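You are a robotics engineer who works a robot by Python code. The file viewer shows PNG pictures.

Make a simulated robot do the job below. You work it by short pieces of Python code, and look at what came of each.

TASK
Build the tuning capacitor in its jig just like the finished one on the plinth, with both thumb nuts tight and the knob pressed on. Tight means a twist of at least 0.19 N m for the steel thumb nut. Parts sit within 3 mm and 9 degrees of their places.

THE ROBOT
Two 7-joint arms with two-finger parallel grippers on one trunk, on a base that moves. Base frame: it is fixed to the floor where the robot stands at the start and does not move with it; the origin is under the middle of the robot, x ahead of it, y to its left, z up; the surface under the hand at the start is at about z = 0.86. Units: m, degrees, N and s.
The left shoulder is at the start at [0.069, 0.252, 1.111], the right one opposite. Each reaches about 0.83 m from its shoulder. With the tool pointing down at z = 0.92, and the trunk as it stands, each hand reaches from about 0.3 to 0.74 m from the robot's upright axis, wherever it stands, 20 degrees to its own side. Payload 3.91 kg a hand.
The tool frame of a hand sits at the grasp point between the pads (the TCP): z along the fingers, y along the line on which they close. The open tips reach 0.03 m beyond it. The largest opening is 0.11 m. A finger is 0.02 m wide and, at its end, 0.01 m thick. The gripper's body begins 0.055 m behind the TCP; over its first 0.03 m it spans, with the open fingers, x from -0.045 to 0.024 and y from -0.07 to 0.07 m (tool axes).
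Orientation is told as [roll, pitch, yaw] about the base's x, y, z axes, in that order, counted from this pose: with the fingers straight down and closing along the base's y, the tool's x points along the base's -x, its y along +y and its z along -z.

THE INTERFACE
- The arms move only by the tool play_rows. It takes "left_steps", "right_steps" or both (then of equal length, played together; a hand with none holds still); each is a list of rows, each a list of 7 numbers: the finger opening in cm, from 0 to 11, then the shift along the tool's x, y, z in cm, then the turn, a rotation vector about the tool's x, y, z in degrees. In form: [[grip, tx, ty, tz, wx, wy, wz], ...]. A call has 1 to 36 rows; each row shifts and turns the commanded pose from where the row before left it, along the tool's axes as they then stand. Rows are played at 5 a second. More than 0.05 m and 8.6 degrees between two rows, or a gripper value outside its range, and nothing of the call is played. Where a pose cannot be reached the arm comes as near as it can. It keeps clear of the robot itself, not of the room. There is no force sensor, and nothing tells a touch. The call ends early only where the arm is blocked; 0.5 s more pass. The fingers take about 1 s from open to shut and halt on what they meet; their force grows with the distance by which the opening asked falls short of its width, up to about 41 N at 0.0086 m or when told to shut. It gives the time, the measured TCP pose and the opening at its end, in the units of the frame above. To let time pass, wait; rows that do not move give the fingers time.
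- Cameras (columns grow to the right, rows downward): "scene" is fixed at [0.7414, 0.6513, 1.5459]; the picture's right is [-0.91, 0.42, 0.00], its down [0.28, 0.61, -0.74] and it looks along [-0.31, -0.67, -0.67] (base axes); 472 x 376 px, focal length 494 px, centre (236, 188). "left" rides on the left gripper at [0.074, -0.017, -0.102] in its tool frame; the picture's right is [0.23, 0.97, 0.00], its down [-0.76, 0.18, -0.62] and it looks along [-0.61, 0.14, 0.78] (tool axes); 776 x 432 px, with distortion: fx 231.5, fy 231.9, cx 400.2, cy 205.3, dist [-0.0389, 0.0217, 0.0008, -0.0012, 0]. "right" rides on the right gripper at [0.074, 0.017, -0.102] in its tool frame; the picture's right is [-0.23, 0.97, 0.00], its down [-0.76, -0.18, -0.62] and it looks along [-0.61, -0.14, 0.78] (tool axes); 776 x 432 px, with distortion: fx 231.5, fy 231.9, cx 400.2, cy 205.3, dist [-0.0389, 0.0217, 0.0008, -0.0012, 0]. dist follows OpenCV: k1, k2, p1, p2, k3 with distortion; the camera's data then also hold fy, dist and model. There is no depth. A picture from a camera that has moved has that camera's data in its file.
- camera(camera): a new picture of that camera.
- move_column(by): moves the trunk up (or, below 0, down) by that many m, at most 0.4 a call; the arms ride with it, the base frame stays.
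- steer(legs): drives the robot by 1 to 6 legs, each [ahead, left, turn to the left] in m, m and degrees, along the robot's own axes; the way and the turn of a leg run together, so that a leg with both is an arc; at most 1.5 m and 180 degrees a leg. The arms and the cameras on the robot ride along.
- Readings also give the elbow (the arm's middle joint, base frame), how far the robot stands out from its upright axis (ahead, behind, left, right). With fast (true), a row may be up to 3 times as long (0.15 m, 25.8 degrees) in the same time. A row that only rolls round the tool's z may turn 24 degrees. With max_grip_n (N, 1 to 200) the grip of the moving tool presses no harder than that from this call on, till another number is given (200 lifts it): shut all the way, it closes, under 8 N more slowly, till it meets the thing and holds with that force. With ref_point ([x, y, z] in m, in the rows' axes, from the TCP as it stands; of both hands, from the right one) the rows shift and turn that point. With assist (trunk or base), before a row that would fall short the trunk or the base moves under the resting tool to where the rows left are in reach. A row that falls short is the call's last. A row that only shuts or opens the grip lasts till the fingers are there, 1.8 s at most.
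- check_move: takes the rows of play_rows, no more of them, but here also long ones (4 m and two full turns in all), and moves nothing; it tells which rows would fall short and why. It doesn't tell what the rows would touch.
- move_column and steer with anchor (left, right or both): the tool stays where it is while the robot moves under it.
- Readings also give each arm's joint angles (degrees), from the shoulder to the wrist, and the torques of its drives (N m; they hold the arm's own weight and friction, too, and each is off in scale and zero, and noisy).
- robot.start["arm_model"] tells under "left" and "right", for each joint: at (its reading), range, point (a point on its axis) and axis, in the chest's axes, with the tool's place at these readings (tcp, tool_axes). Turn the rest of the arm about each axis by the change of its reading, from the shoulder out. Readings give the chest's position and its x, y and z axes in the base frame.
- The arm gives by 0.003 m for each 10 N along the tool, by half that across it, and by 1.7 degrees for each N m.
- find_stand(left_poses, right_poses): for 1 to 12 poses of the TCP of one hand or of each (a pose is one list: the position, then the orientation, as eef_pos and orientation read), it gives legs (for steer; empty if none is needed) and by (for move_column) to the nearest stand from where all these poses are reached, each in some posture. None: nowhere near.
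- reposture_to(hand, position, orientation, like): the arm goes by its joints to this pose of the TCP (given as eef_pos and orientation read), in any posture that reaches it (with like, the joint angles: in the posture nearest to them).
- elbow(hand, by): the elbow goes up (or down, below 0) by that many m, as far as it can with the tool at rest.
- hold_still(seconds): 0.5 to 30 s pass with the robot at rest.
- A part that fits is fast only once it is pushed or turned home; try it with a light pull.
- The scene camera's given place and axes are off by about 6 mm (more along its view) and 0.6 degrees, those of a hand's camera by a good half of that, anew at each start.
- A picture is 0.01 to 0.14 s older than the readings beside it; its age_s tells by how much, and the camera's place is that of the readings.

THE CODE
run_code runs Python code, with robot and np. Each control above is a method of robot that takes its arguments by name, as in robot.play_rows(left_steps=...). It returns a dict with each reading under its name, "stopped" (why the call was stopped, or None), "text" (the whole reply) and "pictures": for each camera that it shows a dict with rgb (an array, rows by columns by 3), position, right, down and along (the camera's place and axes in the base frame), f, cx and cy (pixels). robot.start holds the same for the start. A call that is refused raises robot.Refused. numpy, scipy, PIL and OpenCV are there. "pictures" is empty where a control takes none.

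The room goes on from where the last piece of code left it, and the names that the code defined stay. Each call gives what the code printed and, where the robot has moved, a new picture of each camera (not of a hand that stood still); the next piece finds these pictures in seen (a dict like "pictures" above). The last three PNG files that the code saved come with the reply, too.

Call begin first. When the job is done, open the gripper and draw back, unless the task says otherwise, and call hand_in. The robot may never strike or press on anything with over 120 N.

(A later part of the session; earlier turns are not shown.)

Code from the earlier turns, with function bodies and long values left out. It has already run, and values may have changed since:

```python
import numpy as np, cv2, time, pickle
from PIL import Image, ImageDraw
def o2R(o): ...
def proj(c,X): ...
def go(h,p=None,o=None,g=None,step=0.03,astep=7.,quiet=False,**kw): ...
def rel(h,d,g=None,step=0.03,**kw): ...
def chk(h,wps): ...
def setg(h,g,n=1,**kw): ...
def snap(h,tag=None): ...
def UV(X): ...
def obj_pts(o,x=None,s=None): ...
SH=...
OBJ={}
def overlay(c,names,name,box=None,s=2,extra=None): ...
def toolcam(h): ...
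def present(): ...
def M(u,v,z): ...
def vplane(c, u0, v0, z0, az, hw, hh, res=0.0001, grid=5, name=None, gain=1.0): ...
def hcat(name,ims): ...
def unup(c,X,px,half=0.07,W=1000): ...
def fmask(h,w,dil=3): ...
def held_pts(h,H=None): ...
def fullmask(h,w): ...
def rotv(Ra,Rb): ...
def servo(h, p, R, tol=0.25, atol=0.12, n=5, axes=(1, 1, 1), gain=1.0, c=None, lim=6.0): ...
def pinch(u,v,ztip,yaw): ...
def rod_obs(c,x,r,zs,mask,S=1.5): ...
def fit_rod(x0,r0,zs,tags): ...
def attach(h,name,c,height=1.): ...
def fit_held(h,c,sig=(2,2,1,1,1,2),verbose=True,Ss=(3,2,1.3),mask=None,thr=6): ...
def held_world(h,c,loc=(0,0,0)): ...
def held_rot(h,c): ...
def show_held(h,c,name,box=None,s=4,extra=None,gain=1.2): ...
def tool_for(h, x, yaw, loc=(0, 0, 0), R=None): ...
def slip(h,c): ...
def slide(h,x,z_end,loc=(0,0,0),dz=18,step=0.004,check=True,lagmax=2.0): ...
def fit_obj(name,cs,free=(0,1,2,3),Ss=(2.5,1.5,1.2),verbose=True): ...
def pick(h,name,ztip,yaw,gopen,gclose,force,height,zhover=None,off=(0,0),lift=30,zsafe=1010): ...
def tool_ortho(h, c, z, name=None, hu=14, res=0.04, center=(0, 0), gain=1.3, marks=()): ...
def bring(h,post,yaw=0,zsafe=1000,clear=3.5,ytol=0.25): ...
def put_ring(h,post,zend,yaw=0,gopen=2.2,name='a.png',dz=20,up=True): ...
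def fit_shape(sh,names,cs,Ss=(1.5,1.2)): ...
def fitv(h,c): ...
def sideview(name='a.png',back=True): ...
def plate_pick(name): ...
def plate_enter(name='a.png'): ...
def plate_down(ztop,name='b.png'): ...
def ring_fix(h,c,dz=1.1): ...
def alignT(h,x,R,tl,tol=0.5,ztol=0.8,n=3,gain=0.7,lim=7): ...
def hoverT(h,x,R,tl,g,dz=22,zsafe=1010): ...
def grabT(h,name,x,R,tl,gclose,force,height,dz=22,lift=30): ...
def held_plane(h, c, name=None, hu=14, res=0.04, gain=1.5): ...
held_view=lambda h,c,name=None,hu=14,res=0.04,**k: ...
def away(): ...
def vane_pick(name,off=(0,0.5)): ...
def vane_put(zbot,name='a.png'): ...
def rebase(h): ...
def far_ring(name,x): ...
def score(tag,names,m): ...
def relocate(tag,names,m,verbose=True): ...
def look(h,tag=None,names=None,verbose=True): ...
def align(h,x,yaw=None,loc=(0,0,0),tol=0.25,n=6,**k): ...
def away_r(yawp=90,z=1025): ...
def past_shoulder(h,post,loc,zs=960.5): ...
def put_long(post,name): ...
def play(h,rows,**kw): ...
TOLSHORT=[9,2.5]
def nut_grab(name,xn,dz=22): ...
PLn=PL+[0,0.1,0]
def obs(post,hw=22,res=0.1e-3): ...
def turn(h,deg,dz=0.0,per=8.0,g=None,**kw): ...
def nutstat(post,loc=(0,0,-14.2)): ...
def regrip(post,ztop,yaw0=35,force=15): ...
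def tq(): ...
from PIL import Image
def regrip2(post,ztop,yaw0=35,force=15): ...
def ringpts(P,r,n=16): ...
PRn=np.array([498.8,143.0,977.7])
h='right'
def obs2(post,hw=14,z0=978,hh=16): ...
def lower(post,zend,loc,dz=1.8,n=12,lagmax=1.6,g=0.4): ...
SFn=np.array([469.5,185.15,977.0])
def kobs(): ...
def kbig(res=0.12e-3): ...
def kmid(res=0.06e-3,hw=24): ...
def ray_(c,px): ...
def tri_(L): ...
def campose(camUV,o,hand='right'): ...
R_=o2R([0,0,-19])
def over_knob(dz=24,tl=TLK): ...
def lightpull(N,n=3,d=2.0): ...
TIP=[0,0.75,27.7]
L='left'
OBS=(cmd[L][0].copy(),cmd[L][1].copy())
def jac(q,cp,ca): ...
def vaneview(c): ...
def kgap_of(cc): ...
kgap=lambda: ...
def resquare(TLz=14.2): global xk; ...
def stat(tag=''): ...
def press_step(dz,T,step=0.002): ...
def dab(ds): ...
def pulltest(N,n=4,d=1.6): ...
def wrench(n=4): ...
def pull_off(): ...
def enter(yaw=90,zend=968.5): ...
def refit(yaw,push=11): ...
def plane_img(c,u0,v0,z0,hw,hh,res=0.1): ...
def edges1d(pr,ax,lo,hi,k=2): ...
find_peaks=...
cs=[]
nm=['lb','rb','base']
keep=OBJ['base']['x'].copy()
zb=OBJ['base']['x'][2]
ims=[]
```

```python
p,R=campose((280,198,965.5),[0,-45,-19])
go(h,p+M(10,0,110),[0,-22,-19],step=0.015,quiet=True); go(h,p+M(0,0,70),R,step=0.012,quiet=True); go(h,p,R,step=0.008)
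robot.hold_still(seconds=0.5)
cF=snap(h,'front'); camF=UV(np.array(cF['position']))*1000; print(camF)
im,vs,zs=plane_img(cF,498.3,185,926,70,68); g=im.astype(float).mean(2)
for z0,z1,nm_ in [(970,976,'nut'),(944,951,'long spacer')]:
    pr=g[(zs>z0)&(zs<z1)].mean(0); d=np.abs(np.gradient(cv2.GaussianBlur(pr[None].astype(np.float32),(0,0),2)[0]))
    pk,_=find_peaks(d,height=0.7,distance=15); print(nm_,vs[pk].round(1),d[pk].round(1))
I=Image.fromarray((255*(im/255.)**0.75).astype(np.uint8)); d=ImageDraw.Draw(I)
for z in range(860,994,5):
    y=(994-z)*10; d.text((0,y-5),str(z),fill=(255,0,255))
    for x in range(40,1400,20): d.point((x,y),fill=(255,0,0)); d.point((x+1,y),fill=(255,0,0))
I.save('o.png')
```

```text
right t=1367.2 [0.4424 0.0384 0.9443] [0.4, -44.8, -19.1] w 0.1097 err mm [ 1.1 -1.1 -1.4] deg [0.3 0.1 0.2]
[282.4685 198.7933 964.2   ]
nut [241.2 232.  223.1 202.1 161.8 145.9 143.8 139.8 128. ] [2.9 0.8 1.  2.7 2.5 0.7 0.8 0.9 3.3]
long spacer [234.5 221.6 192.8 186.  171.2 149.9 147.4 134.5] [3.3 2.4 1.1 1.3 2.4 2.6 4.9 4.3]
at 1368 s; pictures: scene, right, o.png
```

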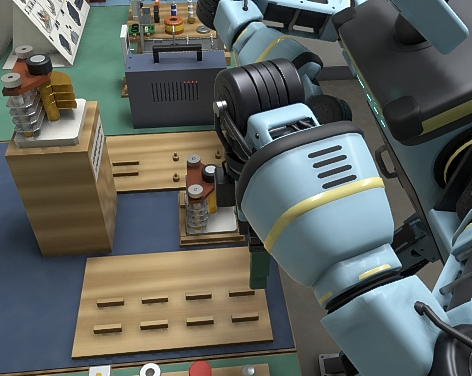

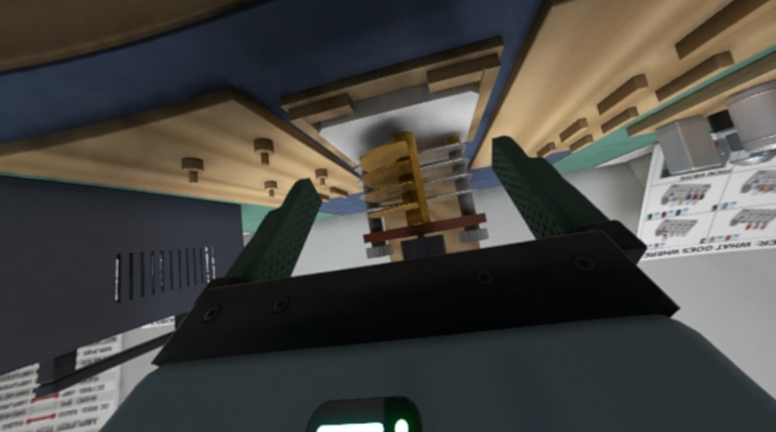

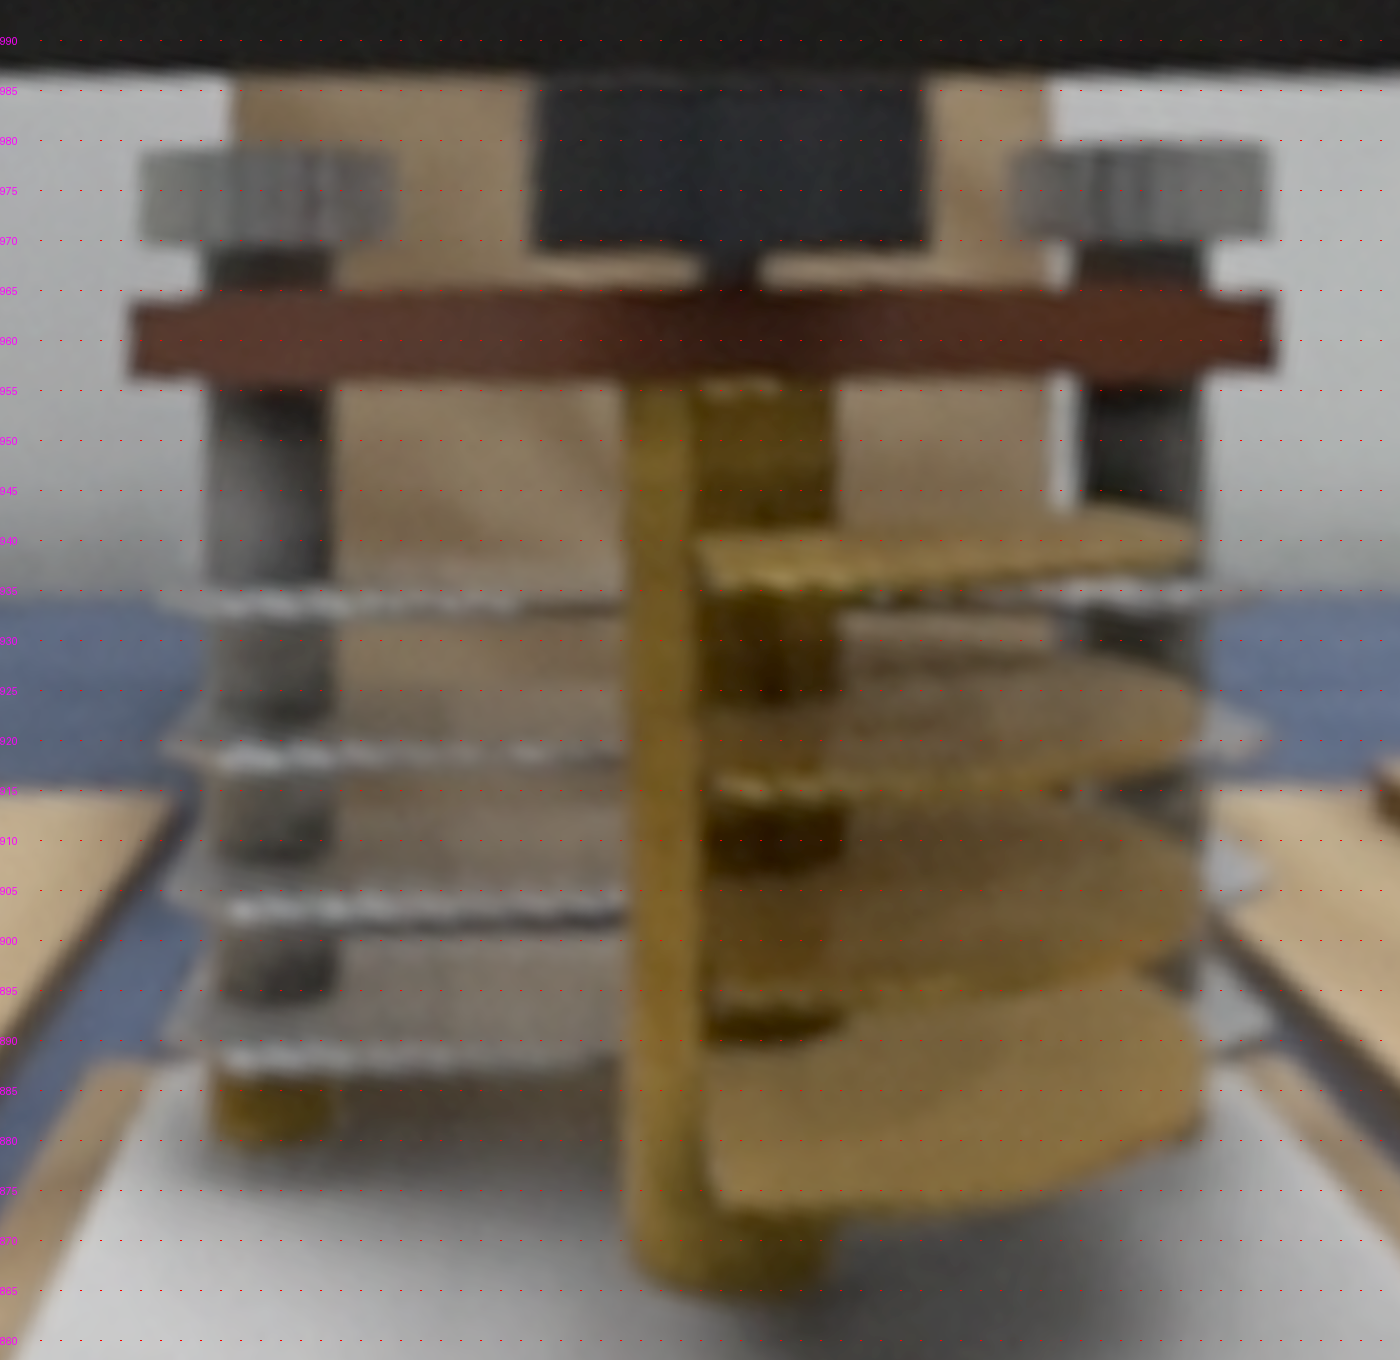

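```python
go(h,p+M(0,0,70),R,step=0.012,quiet=True); go(h,p+M(10,0,115),[0,-22,-19],step=0.015,quiet=True)
go(h,M(455,185,1060),-19,quiet=True); setg(h,0.0,max_grip_n=40)
look(h,names=['lb','rb','base']); rebase(h)
go(h,M(SFn[0],SFn[1],992)-R_@np.array(TIP)/1000,R_,step=0.01,quiet=True)
c=alignT(h,[SFn[0],SFn[1],987.0],R_,TIP,tol=0.7,ztol=1.0,lim=10)
TOLSHORT[0]=40; TOLSHORT[1]=4
kgap=lambda: None
for dz in [5,6,6,4]:
    w,tc,F=press_step(dz,TIP)
    if tc[2]>18: break
robot.hold_still(seconds=1.0)
rel(h,M(0,0,tc[2]),step=0.005,quiet=True); TOLSHORT[0]=9; TOLSHORT[1]=2.5
rel(h,M(0,0,45),step=0.01,quiet=True); setg(h,9.0)
```

```text
right t=1373.1 [0.4905 0.0262 1.0582] [0.5, 0.2, -18.9] w 0.0 err mm [ 0.1 -0.6 -1.8] deg [0.5 0.  0.1]
p914 tool UV [ 455.41  183.77 1057.84] o [  0.47   0.16 -18.94] true-cmd [ 0.41 -1.23 -2.16] dp [ 0.05 -0.97 -0.46 -0.03 -0.03 -0.03] sd [0.33 0.18 0.11]
  alignT p916 err [-0.96 -0.66 -4.74] ang [-0.02 -0.25 -0.13]
  alignT p917 err [-0.9   0.34 -1.49] ang [-0.06 -0.29 -0.12]
  alignT p918 err [-0.68 -0.69 -0.49] ang [-0.01 -0.23 -0.17]
  alignT p919 err [ 0.31  0.16 -0.35] ang [-0.   -0.19 -0.14]
p920 tip z 984.87 xy [-0.27 -1.11] tc [ 1.5 -0.4  2.6] F 6 5 [0.53, -0.07, -0.24, -0.11] [0.0, 0.2, -19.0] None
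p921 tip z 984.80 xy [-0.48 -1.21] tc [ 1.2 -0.4  8.5] F 22 20 [2.07, 0.26, -0.59, -0.06] [-0.1, -0.3, -19.1] None
p922 tip z 984.81 xy [-0.56 -1.13] tc [ 1.1 -0.4 14.5] F 33 30 [2.54, 0.19, -0.78, -0.09] [-0.1, -0.2, -19.0] None
p923 tip z 984.76 xy [-0.57 -1.1 ] tc [ 1.  -0.4 18.5] F 45 39 [3.01, 0.42, -0.94, -0.15] [-0.2, -0.4, -19.1] None
right t=1384.8 [0.5039 0.0216 1.0599] [-0.3, 0.0, -18.9] w 0.0904 err mm [1.9 0.2 2.4] deg [-0.3  0.1  0.1]
at 1385 s; pictures: scene, right
```

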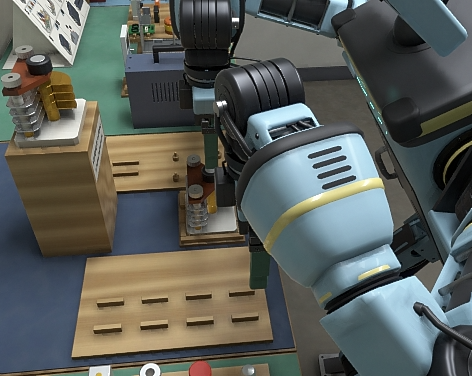

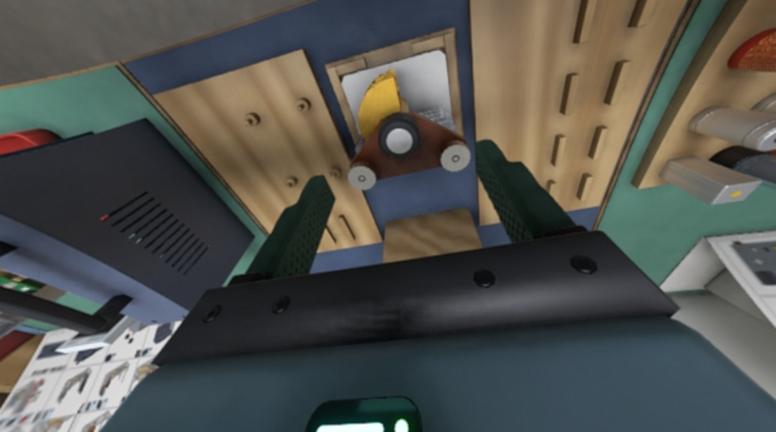

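```python
go(h,M(490,185,1060),-19,g=11.0,quiet=True)
c=look(h,names=['lb','rb','base'])
overlay(c,['base','Kj','NL','NR'],'o.png',box=(290,0,510,220),s=5)
go(h,M(450,100,1100),-19,quiet=True); go(h,M(400,-50,1110),-19)
go(L,M(400,500,1110),-19)
robot.hold_still(seconds=1.5)
r=robot.camera(camera='scene'); Image.fromarray(r['pictures']['scene']['rgb']).crop((0,20,300,300)).resize((1200,1120),Image.BICUBIC).save('o2.png')
```

```text
p924 tool UV [ 490.77  185.46 1059.84] o [ -0.28  -0.03 -18.96] true-cmd [ 0.77  0.46 -0.16] dp [-0.35 -0.64 -0.08 -0.03 -0.04 -0.04] sd [0.19 0.16 0.1 ]
right t=1388.6 [ 0.363 -0.177  1.11 ] [-0.2, 0.0, -18.9] w 0.11 err mm [ 1.1  0.5 -0. ] deg [-0.2  0.1  0.1]
left t=1389.6 [0.5398 0.3453 1.1109] [-0.1, 0.0, -18.9] w 0.1102 err mm [-1.2  2.8  0.9] deg [-0.1  0.   0.1]
at 1391 s; pictures: scene, right, left, o.png, o2.png
```

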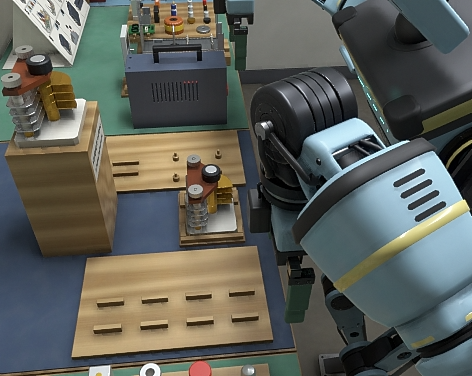

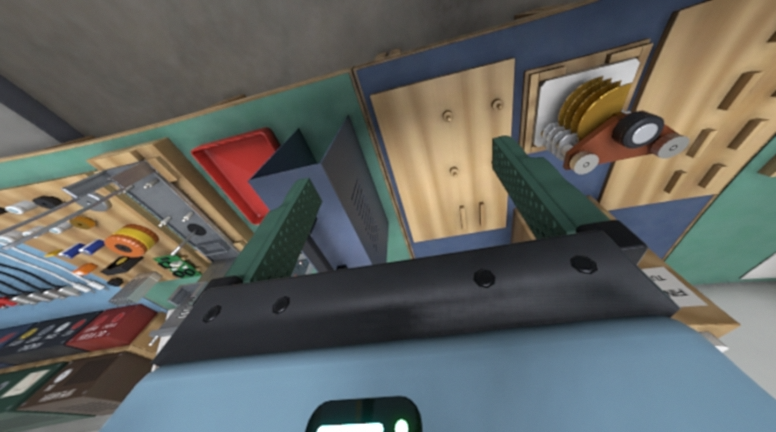

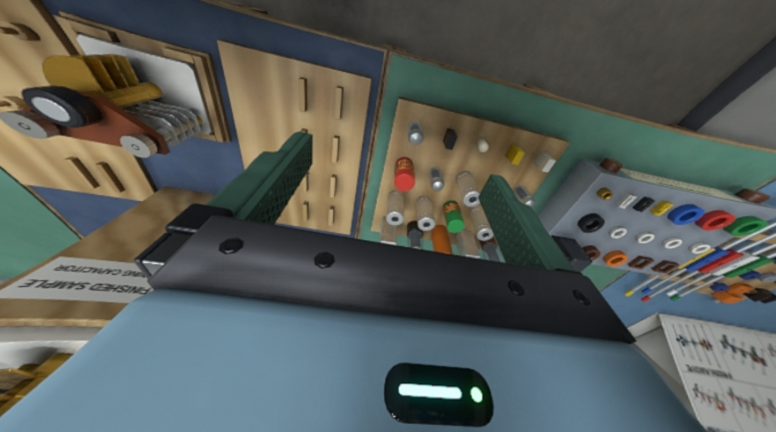

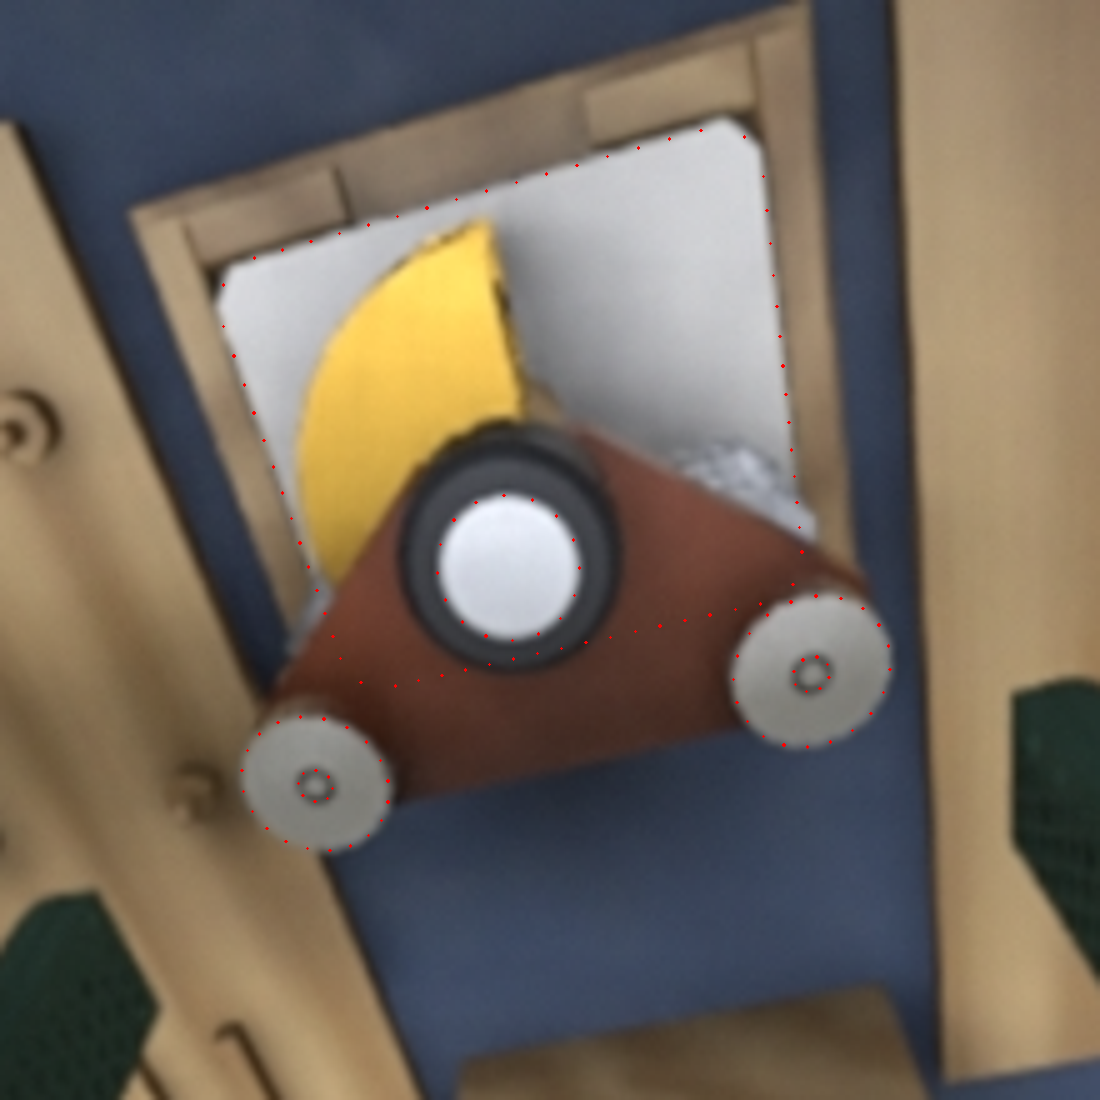

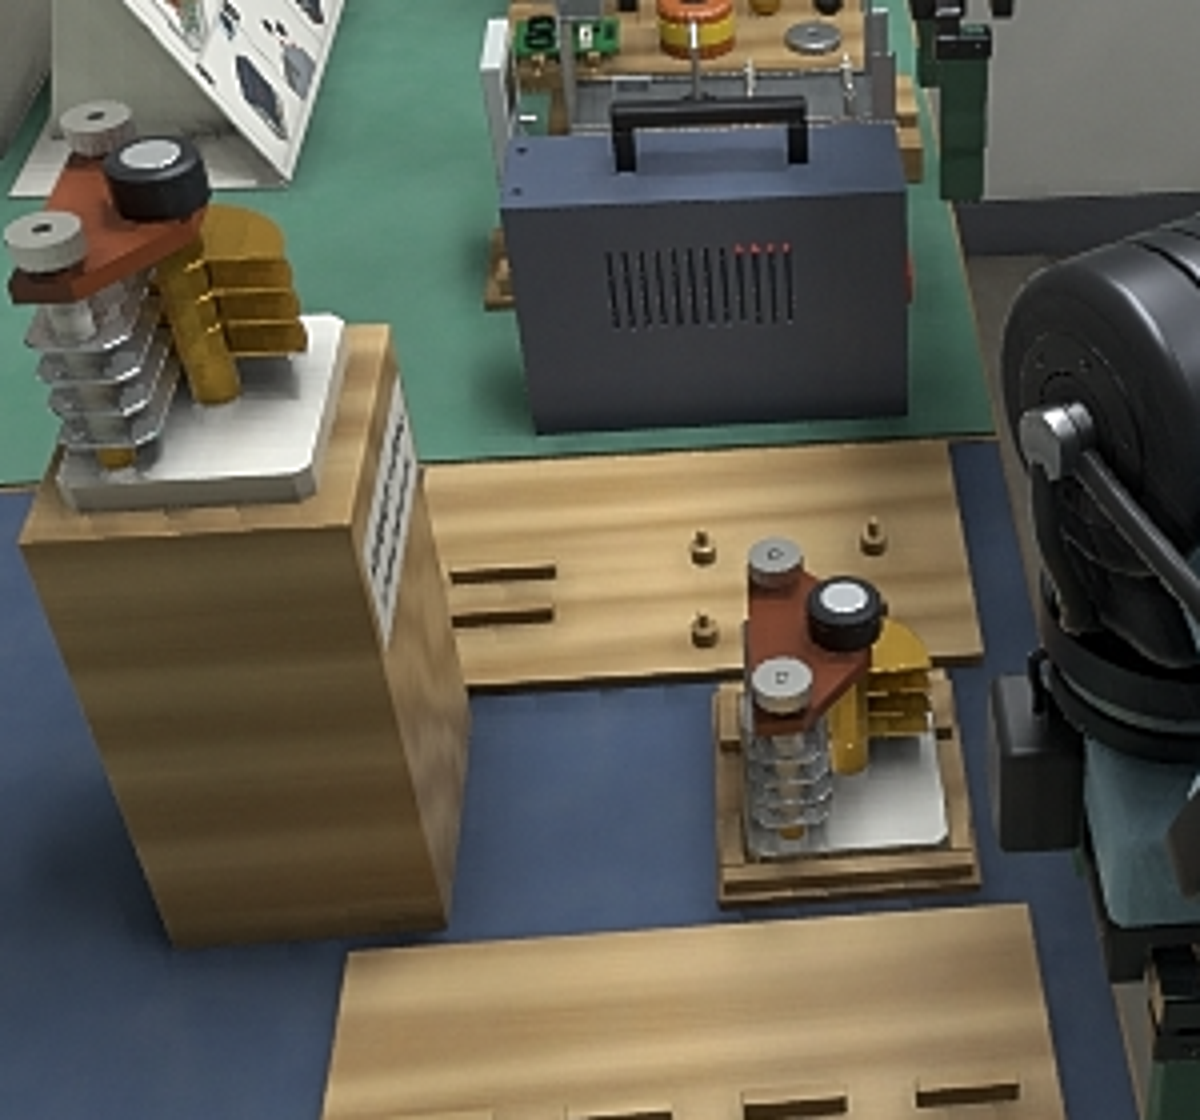

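Request:
hand_in()

```text
Handed in.
```

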